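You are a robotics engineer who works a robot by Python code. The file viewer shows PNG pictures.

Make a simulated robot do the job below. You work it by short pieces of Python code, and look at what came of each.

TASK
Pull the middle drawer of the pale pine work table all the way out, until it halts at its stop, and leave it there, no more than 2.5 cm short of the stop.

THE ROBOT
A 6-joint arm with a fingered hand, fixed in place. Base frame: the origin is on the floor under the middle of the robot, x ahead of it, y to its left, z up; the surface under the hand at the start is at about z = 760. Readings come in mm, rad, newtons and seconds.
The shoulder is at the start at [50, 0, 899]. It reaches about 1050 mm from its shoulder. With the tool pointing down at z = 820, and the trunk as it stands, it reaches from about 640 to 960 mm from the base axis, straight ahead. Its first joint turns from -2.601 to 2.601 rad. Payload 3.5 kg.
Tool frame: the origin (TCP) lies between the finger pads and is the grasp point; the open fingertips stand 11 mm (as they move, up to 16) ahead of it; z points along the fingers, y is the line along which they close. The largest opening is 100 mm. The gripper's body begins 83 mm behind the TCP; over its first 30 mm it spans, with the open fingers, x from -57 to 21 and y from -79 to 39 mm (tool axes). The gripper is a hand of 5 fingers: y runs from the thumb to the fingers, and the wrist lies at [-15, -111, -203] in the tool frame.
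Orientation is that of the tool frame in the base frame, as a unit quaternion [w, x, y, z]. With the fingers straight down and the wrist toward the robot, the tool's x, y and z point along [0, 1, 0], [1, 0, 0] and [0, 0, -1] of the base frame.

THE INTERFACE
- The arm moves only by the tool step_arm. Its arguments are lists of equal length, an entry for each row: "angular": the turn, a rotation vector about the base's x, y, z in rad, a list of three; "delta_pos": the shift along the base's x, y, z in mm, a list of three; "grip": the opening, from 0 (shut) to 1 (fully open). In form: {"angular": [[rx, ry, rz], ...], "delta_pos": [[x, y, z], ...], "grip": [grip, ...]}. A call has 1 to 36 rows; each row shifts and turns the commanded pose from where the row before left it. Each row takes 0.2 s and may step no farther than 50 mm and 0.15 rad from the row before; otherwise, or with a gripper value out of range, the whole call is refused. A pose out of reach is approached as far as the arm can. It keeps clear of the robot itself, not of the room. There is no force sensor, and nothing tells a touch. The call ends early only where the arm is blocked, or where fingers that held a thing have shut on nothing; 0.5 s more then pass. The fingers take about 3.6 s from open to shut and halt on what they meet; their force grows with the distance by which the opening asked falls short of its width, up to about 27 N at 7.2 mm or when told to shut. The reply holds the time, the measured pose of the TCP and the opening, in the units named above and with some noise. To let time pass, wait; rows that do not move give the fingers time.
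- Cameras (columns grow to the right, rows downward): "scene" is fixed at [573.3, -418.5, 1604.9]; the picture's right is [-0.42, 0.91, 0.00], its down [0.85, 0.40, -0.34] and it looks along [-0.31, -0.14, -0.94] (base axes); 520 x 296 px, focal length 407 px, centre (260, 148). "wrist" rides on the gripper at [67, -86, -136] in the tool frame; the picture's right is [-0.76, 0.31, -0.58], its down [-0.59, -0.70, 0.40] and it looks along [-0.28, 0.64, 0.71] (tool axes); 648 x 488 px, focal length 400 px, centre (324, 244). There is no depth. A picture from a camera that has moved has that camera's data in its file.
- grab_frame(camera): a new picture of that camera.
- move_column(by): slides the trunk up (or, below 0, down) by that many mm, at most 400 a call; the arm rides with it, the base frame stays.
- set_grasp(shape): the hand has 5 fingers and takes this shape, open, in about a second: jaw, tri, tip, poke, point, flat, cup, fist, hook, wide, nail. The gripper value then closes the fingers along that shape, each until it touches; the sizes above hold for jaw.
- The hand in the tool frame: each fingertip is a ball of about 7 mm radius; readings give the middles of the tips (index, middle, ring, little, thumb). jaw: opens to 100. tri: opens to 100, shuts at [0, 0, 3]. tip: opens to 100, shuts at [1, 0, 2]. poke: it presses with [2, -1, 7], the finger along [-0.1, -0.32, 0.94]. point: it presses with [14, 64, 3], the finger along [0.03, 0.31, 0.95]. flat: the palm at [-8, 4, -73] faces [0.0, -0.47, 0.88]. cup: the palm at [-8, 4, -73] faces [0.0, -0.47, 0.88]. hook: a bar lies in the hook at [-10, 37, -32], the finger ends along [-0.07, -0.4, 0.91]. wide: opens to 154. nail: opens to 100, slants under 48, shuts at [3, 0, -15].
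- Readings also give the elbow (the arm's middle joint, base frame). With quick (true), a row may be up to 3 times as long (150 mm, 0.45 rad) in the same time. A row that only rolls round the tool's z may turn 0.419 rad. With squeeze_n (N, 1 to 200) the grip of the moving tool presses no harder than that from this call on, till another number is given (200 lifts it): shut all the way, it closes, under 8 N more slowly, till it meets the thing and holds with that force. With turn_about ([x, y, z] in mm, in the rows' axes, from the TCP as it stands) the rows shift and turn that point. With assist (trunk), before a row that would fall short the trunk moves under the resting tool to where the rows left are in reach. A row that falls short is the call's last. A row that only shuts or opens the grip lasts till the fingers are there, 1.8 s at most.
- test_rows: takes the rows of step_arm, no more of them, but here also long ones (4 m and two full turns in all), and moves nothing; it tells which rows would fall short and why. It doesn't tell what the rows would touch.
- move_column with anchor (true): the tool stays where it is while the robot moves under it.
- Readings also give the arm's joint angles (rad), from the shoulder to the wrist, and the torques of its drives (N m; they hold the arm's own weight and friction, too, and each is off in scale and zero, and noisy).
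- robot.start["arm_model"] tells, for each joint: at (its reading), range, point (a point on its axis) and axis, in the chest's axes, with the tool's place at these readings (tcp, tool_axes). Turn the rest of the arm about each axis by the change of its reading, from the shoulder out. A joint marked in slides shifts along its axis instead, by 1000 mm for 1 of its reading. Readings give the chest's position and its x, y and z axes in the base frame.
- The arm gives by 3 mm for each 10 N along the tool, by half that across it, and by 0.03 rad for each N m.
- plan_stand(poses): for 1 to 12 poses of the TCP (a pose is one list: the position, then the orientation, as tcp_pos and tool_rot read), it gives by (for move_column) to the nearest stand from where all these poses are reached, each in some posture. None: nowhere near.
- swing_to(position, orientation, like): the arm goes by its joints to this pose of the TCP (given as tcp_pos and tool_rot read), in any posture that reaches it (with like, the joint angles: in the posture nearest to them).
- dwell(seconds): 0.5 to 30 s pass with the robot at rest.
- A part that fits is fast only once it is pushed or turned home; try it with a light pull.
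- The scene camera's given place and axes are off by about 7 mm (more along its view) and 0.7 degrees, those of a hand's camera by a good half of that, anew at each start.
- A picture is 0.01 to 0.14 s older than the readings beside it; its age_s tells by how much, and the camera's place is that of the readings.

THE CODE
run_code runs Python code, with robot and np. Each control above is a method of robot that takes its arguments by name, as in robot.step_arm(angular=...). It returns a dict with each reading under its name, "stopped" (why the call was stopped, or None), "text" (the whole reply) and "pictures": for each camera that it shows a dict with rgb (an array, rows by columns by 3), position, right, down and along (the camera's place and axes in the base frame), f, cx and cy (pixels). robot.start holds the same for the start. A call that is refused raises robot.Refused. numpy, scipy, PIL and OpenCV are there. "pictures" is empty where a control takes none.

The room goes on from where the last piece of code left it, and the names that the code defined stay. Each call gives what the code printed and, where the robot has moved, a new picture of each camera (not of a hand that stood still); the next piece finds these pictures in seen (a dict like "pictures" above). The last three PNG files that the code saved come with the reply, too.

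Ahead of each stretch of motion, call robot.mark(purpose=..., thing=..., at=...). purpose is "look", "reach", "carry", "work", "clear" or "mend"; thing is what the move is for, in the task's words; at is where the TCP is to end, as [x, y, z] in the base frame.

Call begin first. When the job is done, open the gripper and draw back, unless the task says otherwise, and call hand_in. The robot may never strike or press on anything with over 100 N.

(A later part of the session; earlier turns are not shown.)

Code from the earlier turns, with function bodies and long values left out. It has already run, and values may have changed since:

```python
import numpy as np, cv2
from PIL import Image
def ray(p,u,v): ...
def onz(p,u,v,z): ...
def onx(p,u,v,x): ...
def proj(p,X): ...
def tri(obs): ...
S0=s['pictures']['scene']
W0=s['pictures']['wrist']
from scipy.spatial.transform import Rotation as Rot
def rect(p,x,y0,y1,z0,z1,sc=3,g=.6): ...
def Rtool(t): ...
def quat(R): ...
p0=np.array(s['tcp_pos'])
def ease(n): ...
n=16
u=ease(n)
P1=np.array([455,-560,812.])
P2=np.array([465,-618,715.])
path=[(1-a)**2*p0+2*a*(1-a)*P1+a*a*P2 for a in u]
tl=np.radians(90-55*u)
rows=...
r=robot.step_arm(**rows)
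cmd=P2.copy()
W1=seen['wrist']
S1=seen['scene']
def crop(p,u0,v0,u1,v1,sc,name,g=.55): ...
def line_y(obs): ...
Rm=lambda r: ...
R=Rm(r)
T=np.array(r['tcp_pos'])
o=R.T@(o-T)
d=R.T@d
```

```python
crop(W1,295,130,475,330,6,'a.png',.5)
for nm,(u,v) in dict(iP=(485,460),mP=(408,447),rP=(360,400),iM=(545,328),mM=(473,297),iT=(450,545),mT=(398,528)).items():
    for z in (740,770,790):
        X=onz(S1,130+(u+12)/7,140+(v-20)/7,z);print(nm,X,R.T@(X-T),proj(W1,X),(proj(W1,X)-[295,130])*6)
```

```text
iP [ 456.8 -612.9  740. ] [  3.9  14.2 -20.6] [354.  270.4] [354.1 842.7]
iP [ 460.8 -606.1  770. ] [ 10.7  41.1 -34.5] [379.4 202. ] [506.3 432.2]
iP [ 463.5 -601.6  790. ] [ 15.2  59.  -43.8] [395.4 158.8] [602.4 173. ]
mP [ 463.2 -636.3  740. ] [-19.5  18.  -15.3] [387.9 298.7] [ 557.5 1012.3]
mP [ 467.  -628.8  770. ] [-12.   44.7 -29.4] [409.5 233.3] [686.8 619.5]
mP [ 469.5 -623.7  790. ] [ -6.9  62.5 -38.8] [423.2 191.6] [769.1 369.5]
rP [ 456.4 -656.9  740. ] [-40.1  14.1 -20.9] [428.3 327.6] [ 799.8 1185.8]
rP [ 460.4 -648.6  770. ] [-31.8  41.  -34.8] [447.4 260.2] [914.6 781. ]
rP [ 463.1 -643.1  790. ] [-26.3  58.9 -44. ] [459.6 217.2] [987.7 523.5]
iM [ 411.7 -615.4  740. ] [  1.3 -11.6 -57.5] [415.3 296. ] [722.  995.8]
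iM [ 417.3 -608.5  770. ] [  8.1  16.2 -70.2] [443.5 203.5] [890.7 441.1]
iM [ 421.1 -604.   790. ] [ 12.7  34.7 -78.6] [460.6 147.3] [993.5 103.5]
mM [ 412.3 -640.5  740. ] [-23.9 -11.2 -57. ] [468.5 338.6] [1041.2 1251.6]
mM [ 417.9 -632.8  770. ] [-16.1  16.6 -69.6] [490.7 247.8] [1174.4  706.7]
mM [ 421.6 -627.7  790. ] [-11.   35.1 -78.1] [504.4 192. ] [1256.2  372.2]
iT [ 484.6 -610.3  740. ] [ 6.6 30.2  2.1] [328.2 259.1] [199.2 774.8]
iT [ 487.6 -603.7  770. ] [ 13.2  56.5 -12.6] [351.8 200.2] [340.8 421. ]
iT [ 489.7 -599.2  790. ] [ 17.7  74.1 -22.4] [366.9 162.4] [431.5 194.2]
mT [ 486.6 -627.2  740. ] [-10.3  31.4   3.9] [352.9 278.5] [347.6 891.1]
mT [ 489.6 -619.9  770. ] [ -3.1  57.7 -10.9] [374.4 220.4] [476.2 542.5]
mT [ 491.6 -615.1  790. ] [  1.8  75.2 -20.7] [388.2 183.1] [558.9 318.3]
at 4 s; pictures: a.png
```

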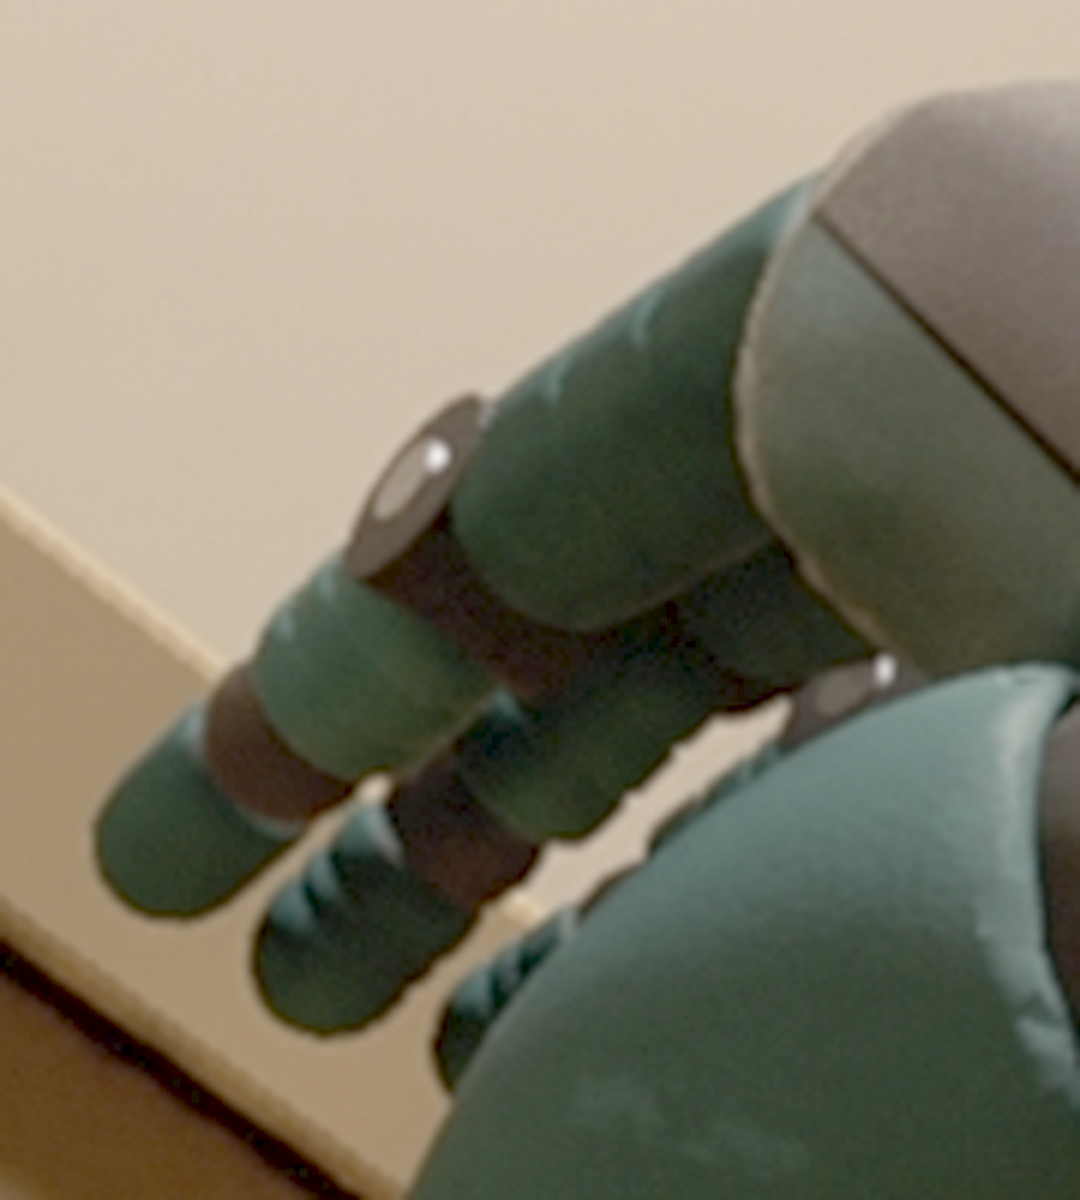

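```python
Rc=Rtool(np.radians(35));BAR=np.array([545.5,-607,665.])
for t,yaw in ((15,0),(15,-4),(15,-6),(15,-8)):
    Rg=Rot.from_euler('z',yaw,degrees=True).as_matrix()@Rtool(np.radians(t))
    G=BAR+Rg[:,2]*8
    rv=Rot.from_matrix(Rg@Rc.T).as_rotvec()
    q=robot.test_rows(angular=[list(rv),[0,0,0]],delta_pos=[list(G-cmd),[-550,0,0]],grip=[.34]*2)
    print(t,yaw,G,q['text'].split('\n')[0][:110])
```

```text
15 0 [ 553.2 -607.   662.9] would fall short: row 2 (row 2: the arm would meet the robot's body; short by 156.0 mm and 0.0 rad; no clear p
15 -4 [ 553.2 -607.5  662.9] would fall short: row 2 (row 2: the arm would meet the robot's body; short by 114.0 mm and 0.0 rad; no clear p
15 -6 [ 553.2 -607.8  662.9] would fall short: row 2 (row 2: the arm would meet the robot's body; short by 93.0 mm and 0.0 rad; no clear po
15 -8 [ 553.2 -608.1  662.9] would fall short: row 2 (row 2: the arm would meet the robot's body; short by 72.0 mm and 0.0 rad; no clear po
at 4 s; pictures: scene, wrist
```

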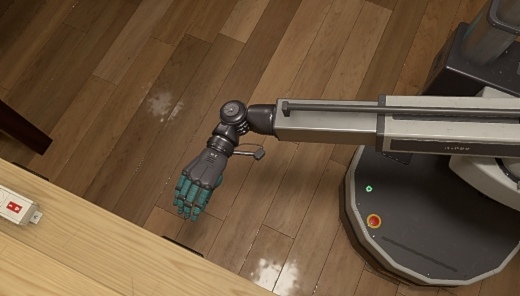

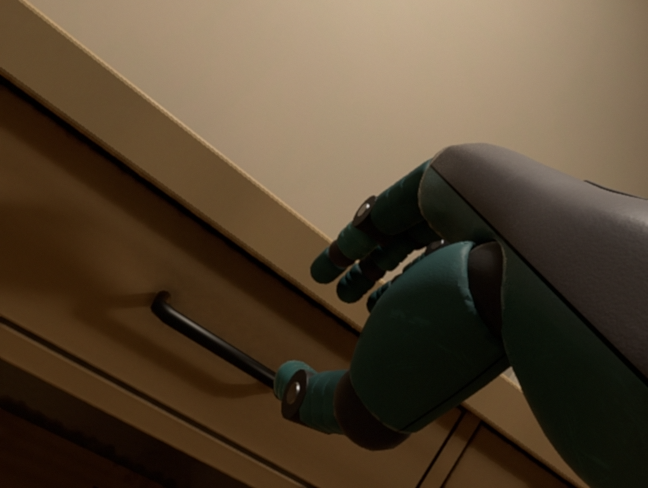

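```python
Rg=Rot.from_euler('z',-6,degrees=True).as_matrix()@Rtool(np.radians(15))
G=BAR+Rg[:,2]*8+[0,0,-1]
rv=Rot.from_matrix(Rg@Rc.T).as_rotvec()
n=12;u=ease(n)
C1=np.array([480,-610,675.]);C2=G-[45,-3,-4]
path=[(1-a)**3*cmd+3*a*(1-a)**2*C1+3*a*a*(1-a)*C2+a**3*G for a in u]
w=np.clip(u/.75,0,1)
for p,a in zip(path,w):
    R_=Rot.from_rotvec(rv*a).as_matrix()@Rc
    pip=p+R_@[-11,47,-30];tip=p+R_@[-11,25,4];th=p+R_@[0,-26,3]
    print(p,'pip-edge %.0f tip-edge %.0f tip-bar %.0f thumb-bar %.0f'%(np.hypot(pip[0]-551,pip[2]-722)-9,np.hypot(tip[0]-551,tip[2]-722)-8,np.hypot(tip[0]-545.5,tip[2]-665)-12,np.hypot(th[0]-545.5,th[2]-665)-13))
rows=dict(angular=[list(rv*d) for d in np.diff(w)],delta_pos=np.diff(path,axis=0).tolist(),grip=[.34]*n)
robot.mark(purpose='reach',thing='handle of the middle drawer',at=G.tolist())
r=robot.step_arm(**rows);print(r['text']);cmd=G.copy();Rc=Rg;r_free=r
```

```text
[ 465. -618.  715.] pip-edge 88 tip-edge 61 tip-bar 81 thumb-bar 84
[ 465.9 -617.5  712.7] pip-edge 86 tip-edge 60 tip-bar 79 thumb-bar 82
[ 468.6 -616.3  706.6] pip-edge 82 tip-edge 58 tip-bar 73 thumb-bar 77
[ 473.  -614.5  698.4] pip-edge 77 tip-edge 54 tip-bar 65 thumb-bar 71
[ 479.4 -612.4  689.7] pip-edge 71 tip-edge 50 tip-bar 56 thumb-bar 63
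[ 487.7 -610.5  681.6] pip-edge 64 tip-edge 45 tip-bar 46 thumb-bar 54
[ 497.8 -608.8  675. ] pip-edge 56 tip-edge 40 tip-bar 36 thumb-bar 44
[ 509.3 -607.6  670. ] pip-edge 47 tip-edge 35 tip-bar 25 thumb-bar 33
[ 521.5 -607.   666.5] pip-edge 38 tip-edge 30 tip-bar 17 thumb-bar 24
[ 533.3 -607.   664.3] pip-edge 27 tip-edge 28 tip-bar 11 thumb-bar 18
[ 543.5 -607.3  662.9] pip-edge 17 tip-edge 28 tip-bar 10 thumb-bar 16
[ 550.5 -607.6  662.2] pip-edge 10 tip-edge 30 tip-bar 13 thumb-bar 16
[ 553.2 -607.8  661.9] pip-edge 8 tip-edge 31 tip-bar 14 thumb-bar 16
time: 7.0
tcp_pos: [552.6, -606.9, 662.7]
tool_rot: [0.452, 0.591, 0.53, 0.407]
width: 30.4
shape: jaw
fingertips: [[5.3, 24.4, 4.5], [-10.6, 23.9, 3.5], [-27.6, 23.7, 0.8], [-43.4, 26.0, -10.5], [-0.4, -24.0, 3.6]]
joint angles: [1.133, 1.155, 0.0, 0.241, 2.164, -1.276, -2.183]
joint torques: [1.67, 18.18, -0.55, -11.58, 1.22, -0.55, 0.19]
elbow: [290.6, -514.6, 649.2]
joints allow a turn about the tool's z of: [1.396, -1.222]
trunk travel left (down, up): [-394.0, 316.0]
chest position: [-1.0, -1.5, 898.2]
chest axes: [[1.0, 0.0, 0.0011], [0.0, 1.0, 0.0007], [-0.0011, -0.0007, 1.0]]
at 7 s; pictures: scene, wrist
```

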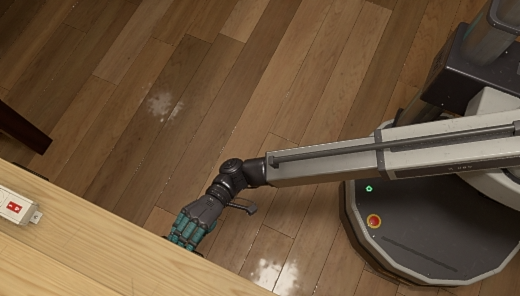

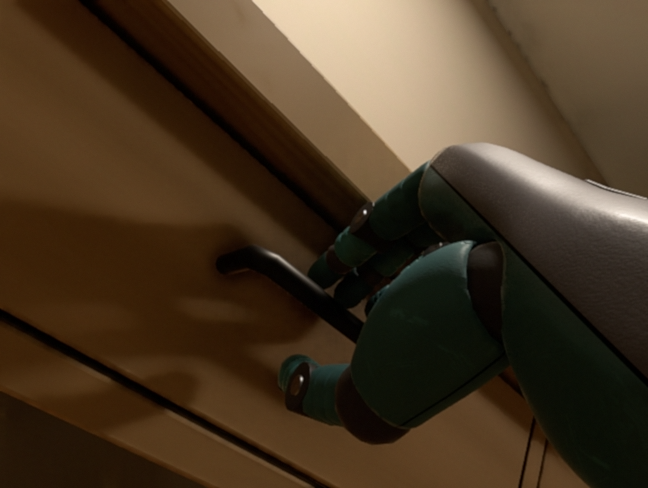

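```python
W2=seen['wrist'];S2=seen['scene']
im=(255*(W2['rgb']/255)**.5).astype('u1');im=cv2.resize(im[190:440,190:440],None,fx=4,fy=4,interpolation=cv2.INTER_CUBIC)
for y in range(-575,-650,-10):
    q=(proj(W2,[545.5,y,665])-190)*4;cv2.circle(im,(int(q[0]),int(q[1])),3,(255,0,0),-1)
q=(proj(W2,[579,-566,665])-190)*4;cv2.circle(im,(int(q[0]),int(q[1])),3,(0,255,0),-1)
Image.fromarray(im).save('a.png')
```

```text
at 7 s; pictures: a.png
```

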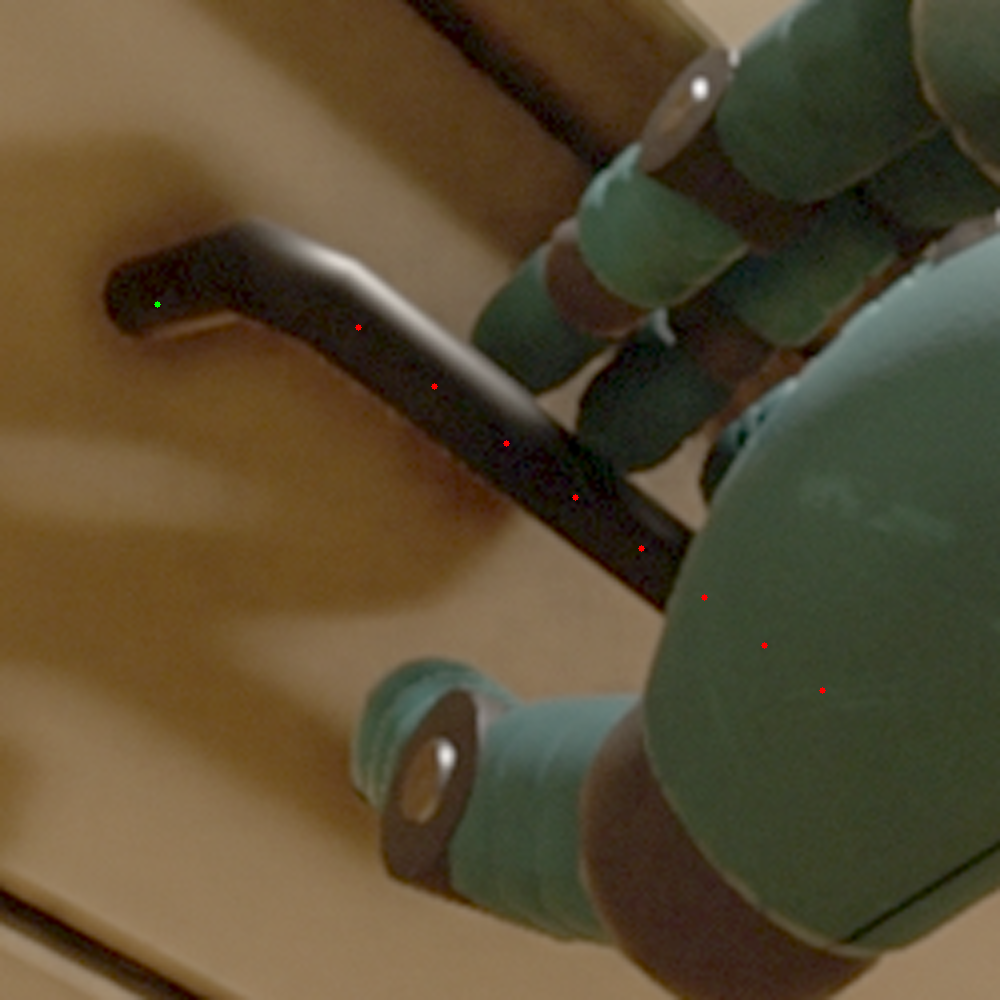

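```python
robot.mark(purpose='reach',thing='handle of the middle drawer',at=G.tolist())
r=robot.step_arm(angular=[[0,0,0]],delta_pos=[[0,0,0]],grip=[0]);print(r['text']);r_grip=r
```

```text
time: 8.7
tcp_pos: [553.0, -606.7, 662.9]
tool_rot: [0.453, 0.591, 0.53, 0.406]
width: 0.2
shape: jaw
fingertips: [[5.1, 7.5, 2.1], [-11.4, 5.6, 3.6], [-28.2, 10.0, 0.6], [-42.4, 9.3, -11.7], [-0.6, -5.1, 1.5]]
joint angles: [1.133, 1.157, 0.0, 0.241, 2.162, -1.276, -2.183]
joint torques: [2.68, 17.04, -0.16, -12.06, 1.18, -0.47, 0.32]
elbow: [290.6, -514.6, 649.2]
joints allow a turn about the tool's z of: [1.396, -1.222]
trunk travel left (down, up): [-394.0, 316.0]
chest position: [-1.0, -1.4, 898.2]
chest axes: [[1.0, 0.0001, 0.0011], [-0.0001, 1.0, 0.0006], [-0.0011, -0.0006, 1.0]]
at 9 s; pictures: scene, wrist
```

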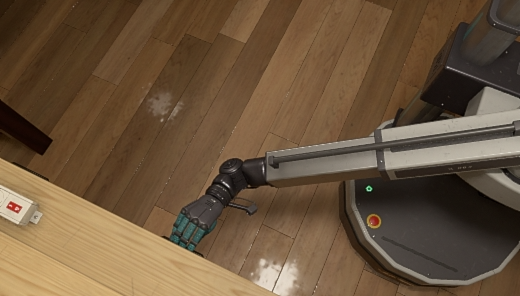

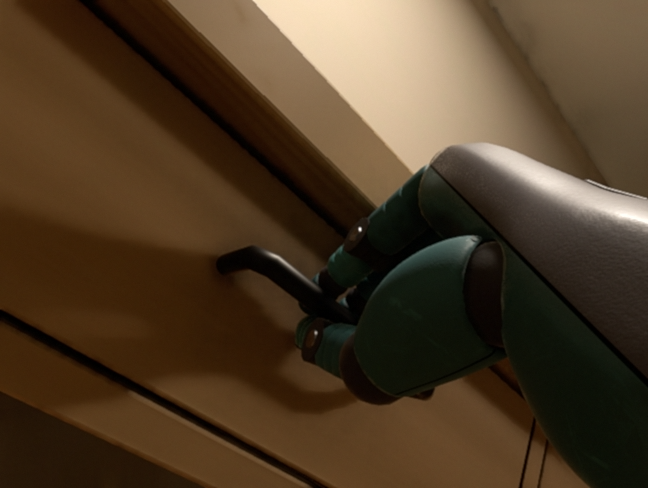

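```python
def pull(steps):
    global cmd,r
    r=robot.step_arm(angular=[[0,0,0]]*len(steps),delta_pos=[[-float(d),0,0] for d in steps],grip=[0]*len(steps))
    cmd=cmd-[sum(steps),0,0]
    lag=np.array(r['tcp_pos'])-cmd
    print('t',r['time'],'cmd',cmd,'lag',lag,'w',r['width'],'tq',r['joint torques'],r['stopped'],list(r['pictures']))
    return lag
robot.mark(purpose='work',thing='middle drawer',at=(cmd-[18,0,0]).tolist())
pull([2,4,6,6]);print(r['fingertips'])
```

```text
t 10.0 cmd [ 535.2 -607.8  661.9] lag [3.2 1.4 0.9] w 0.6 tq [4.43, 19.45, -0.23, -12.11, 1.73, -0.47, 0.42] None []
[[4.7, 5.5, 1.0], [-11.2, 1.7, 4.5], [-26.7, 6.8, 0.8], [-42.4, 9.3, -11.7], [-0.1, -3.9, 1.0]]
at 10 s; pictures: scene, wrist
```

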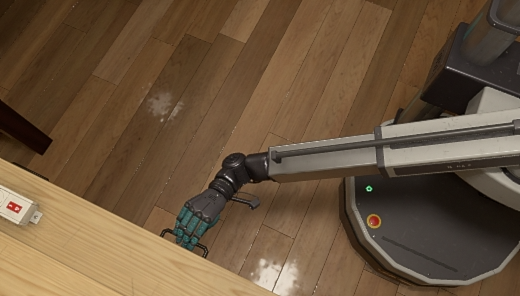

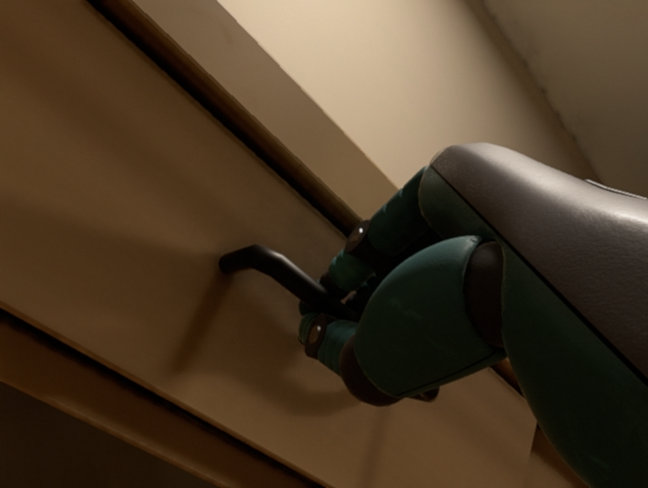

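```python
st=[4,8]+[11]*12+[8,4]
robot.mark(purpose='work',thing='middle drawer',at=(cmd-[sum(st),0,0]).tolist())
pull(st);print(r['fingertips'])
```

```text
t 13.7 cmd [ 379.2 -607.8  661.9] lag [2.9 0.9 1.3] w 0.0 tq [3.28, 14.75, -0.25, -12.65, 1.26, -0.49, 0.36] None []
[[4.7, 4.8, 0.9], [-9.1, 1.3, 4.7], [-26.6, 5.9, 0.0], [-41.6, 9.2, -11.6], [-0.1, -3.9, 1.0]]
at 14 s; pictures: scene, wrist
```

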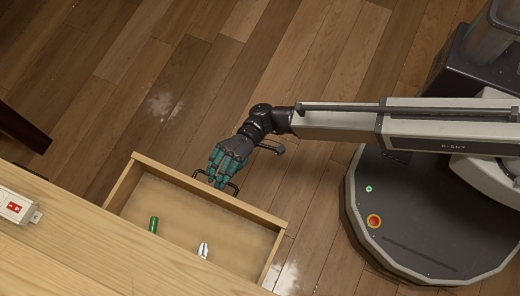

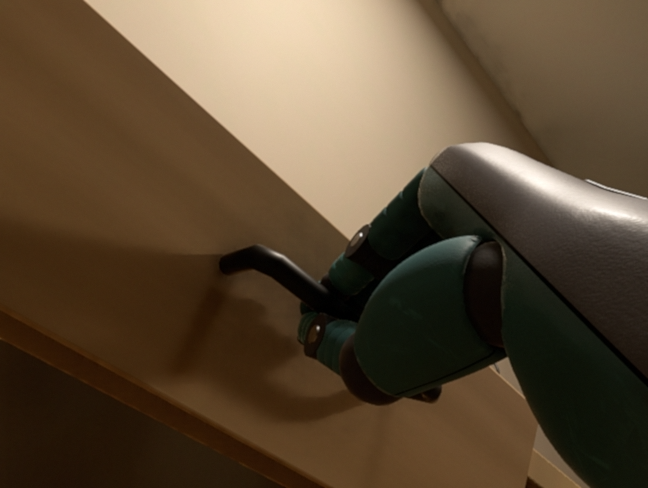

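```python
W3=seen['wrist']
def foot(p):
    g=lambda q:cv2.cvtColor(q['rgb'],cv2.COLOR_RGB2GRAY).astype('f4')
    m=cv2.matchTemplate(g(p)[200:330,160:340],g(W3)[238:284,210:275],cv2.TM_CCOEFF_NORMED)
    _,sc,_,loc=cv2.minMaxLoc(m);return np.array([loc[0]-50,loc[1]-38]),round(sc,2)
robot.mark(purpose='work',thing='middle drawer',at=[180,-608,662])
while cmd[0]>125:
    lag=pull([9,9])
    f=foot(robot.grab_frame(camera='wrist')['pictures']['wrist']);print(f)
    if r['stopped'] or lag[0]>5.5 or lag[0]<0.8 or np.abs(f[0]).max()>4:break
print(r['text'])
```

```text
t 14.6 cmd [ 361.2 -607.8  661.9] lag [2.3 0.9 1.9] w 0.0 tq [4.06, 16.84, -0.24, -10.31, 1.56, 0.01, 0.43] None []
(array([0, 0]), 1.0)
t 15.5 cmd [ 343.2 -607.8  661.9] lag [2.9 1.6 1.6] w 0.0 tq [3.6, 15.53, -0.5, -10.5, 1.01, -0.04, 0.4] None []
(array([1, 0]), 0.99)
t 16.4 cmd [ 325.2 -607.8  661.9] lag [1.  2.2 0.9] w 0.0 tq [3.52, 15.54, -0.29, -11.28, 1.15, -0.04, 0.4] None []
(array([ 1, -1]), 0.99)
t 17.3 cmd [ 307.2 -607.8  661.9] lag [2.1 1.1 1.5] w 0.0 tq [3.94, 14.43, -0.21, -11.93, 0.79, -0.37, 0.35] None []
(array([ 2, -1]), 0.98)
t 18.1 cmd [ 289.2 -607.8  661.9] lag [2.7 1.4 0.7] w 0.0 tq [3.51, 14.76, -0.2, -11.72, 0.78, -0.15, 0.38] None []
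(array([ 2, -1]), 0.98)
t 18.8 cmd [ 271.2 -607.8  661.9] lag [4.1 0.4 1.6] w 0.0 tq [3.59, 15.04, -0.14, -11.32, 0.88, -0.27, 0.45] None []
(array([ 1, -2]), 0.97)
t 19.6 cmd [ 253.2 -607.8  661.9] lag [2.1 1.4 0.8] w 0.0 tq [2.64, 13.6, -0.27, -13.09, 0.42, -0.89, 0.44] None []
(array([ 1, -2]), 0.97)
t 20.5 cmd [ 235.2 -607.8  661.9] lag [2.3 1.2 1.3] w 0.0 tq [2.99, 14.0, -0.25, -14.86, 0.55, -0.99, 0.47] None []
(array([ 3, -1]), 0.96)
t 21.4 cmd [ 217.2 -607.8  661.9] lag [2.8 2.  0.3] w 0.0 tq [5.45, 14.47, 0.08, -11.17, 0.84, -0.44, 0.39] None []
(array([ 2, -2]), 0.96)
t 22.3 cmd [ 199.2 -607.8  661.9] lag [17.2  2.6 -0.3] w 0.0 tq [27.08, 13.6, -0.09, -4.88, 2.52, 0.11, 0.18] None []
(array([ 0, -3]), 0.96)
time: 22.3
tcp_pos: [216.4, -605.2, 661.6]
tool_rot: [0.448, 0.588, 0.537, 0.407]
width: 0.0
shape: jaw
fingertips: [[6.8, 7.0, 2.1], [-11.6, 2.5, 5.8], [-28.4, 8.1, -0.4], [-42.3, 12.7, -10.8], [-0.2, -2.4, 1.4]]
joint angles: [1.672, 1.122, 0.0, 0.188, 1.909, -1.737, -1.993]
joint torques: [27.08, 13.6, -0.09, -4.88, 2.52, 0.11, 0.18]
elbow: [0.7, -511.8, 653.1]
joints allow a turn about the tool's z of: [4.189, -0.524]
trunk travel left (down, up): [-394.0, 316.0]
chest position: [1.8, -0.3, 898.4]
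chest axes: [[1.0, 0.0014, -0.0007], [-0.0014, 1.0, 0.0003], [0.0007, -0.0003, 1.0]]
at 22 s; pictures: scene, wrist
```

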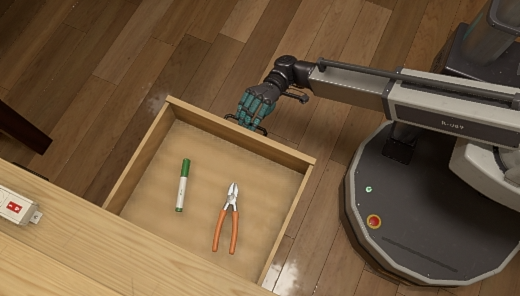

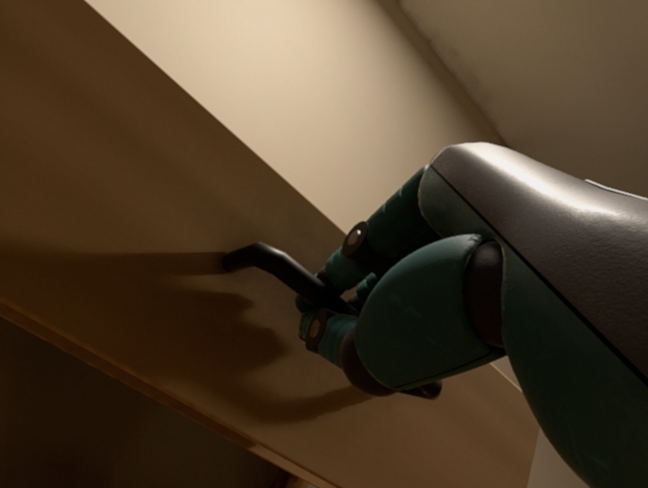

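```python
S4=seen['scene']
back=np.array([-75,5,20.]);u=np.diff(ease(7))
rows=dict(angular=[[0,0,0]]*10,delta_pos=[[8,0,0],[7,0,0],[0,0,0]]+[list(back*a) for a in u],grip=[0,0,.45]+list(np.linspace(.5,.8,7)))
q=robot.test_rows(**rows);print(q['text'])
assert q['text'].startswith('every row')
end=cmd+[15,0,0]+back
robot.mark(purpose='clear',thing='handle of the middle drawer',at=end.tolist())
r=robot.step_arm(**rows);print(r['text']);cmd=end
```

```text
every row is in reach
fingertips at the last pose, as now bent (base frame): [[144.0, -595.0, 689.0], [144.0, -614.0, 685.0], [139.0, -630.0, 691.0], [128.0, -643.0, 698.0], [141.0, -602.0, 681.0]]
time: 26.2
tcp_pos: [140.3, -600.9, 683.9]
tool_rot: [0.452, 0.59, 0.53, 0.407]
width: 79.2
shape: jaw
fingertips: [[6.2, 45.6, 2.6], [-11.3, 47.4, 3.4], [-28.2, 47.9, 0.3], [-43.4, 46.9, -18.0], [-0.2, -48.1, 2.9]]
joint angles: [1.794, 1.154, 0.0, 0.183, 1.883, -1.824, -1.925]
joint torques: [0.93, 16.82, -0.1, -10.8, 1.29, -0.22, 0.33]
elbow: [-62.8, -505.3, 670.9]
joints allow a turn about the tool's z of: [4.014, -0.349]
trunk travel left (down, up): [-394.0, 316.0]
chest position: [-2.6, -0.7, 899.3]
chest axes: [[1.0, 0.0, 0.002], [0.0, 1.0, 0.0007], [-0.002, -0.0007, 1.0]]
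at 26 s; pictures: scene, wrist
```

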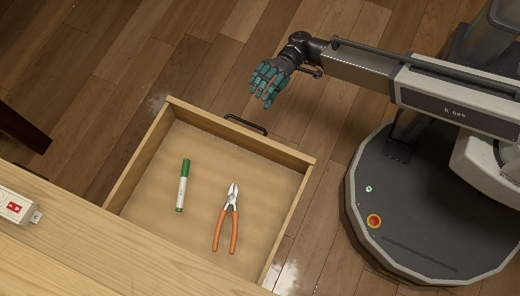

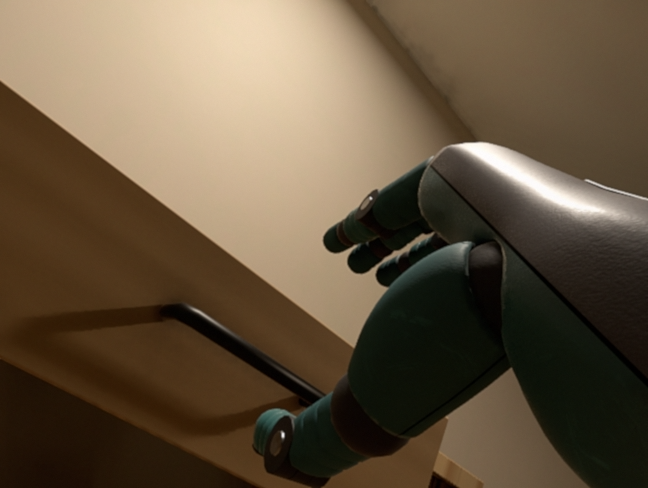

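```python
S5=robot.grab_frame(camera='scene')['pictures']['scene']
g=lambda q:cv2.cvtColor(q['rgb'],cv2.COLOR_RGB2GRAY).astype('f4')
for nm,(a,b,c,d),ref in [('corner R',(85,125,150,190),S4),('corner L',(145,185,290,330),S4),('table/strip',(150,240,0,70),S0)]:
    print(nm,cv2.phaseCorrelate(g(ref)[a:b,c:d],g(S5)[a:b,c:d]))
print(onz(S5,168,96,719),onz(S5,316,160,719))
crop(S5,80,40,360,296,4,'a.png',.8)
```

```text
corner R ((-0.018686902371214842, 0.006714911195949469), 0.98797407746315)
corner L ((-0.043649794065306224, -0.08308843764699958), 0.9603498017787934)
table/strip ((0.020438396453407393, 0.004432735262199117), 0.9976196901297864)
[ 254.3 -813.   719. ] [ 254.6 -424.8  719. ]
at 26 s; pictures: a.png
```

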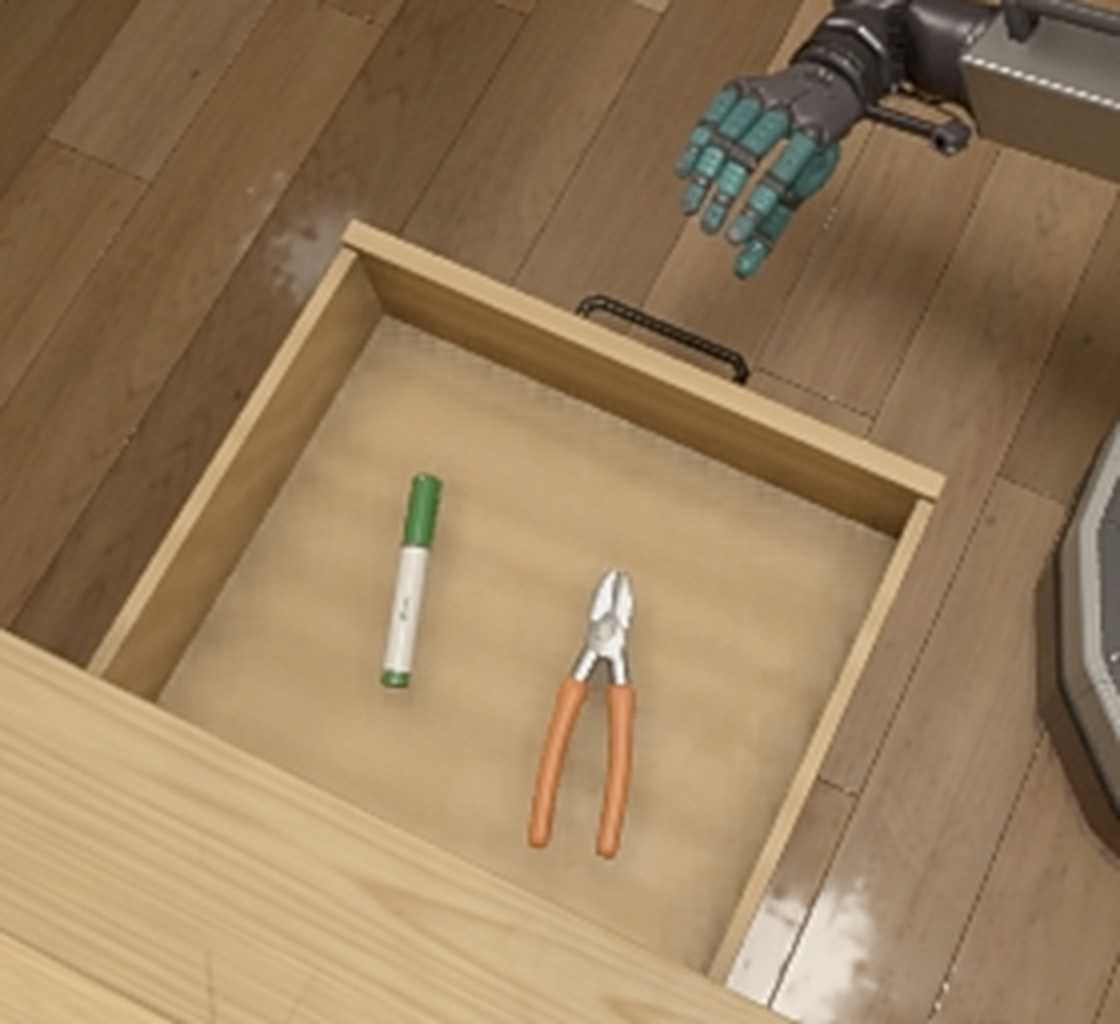

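Request:
hand_in()

```text
Handed in.
```

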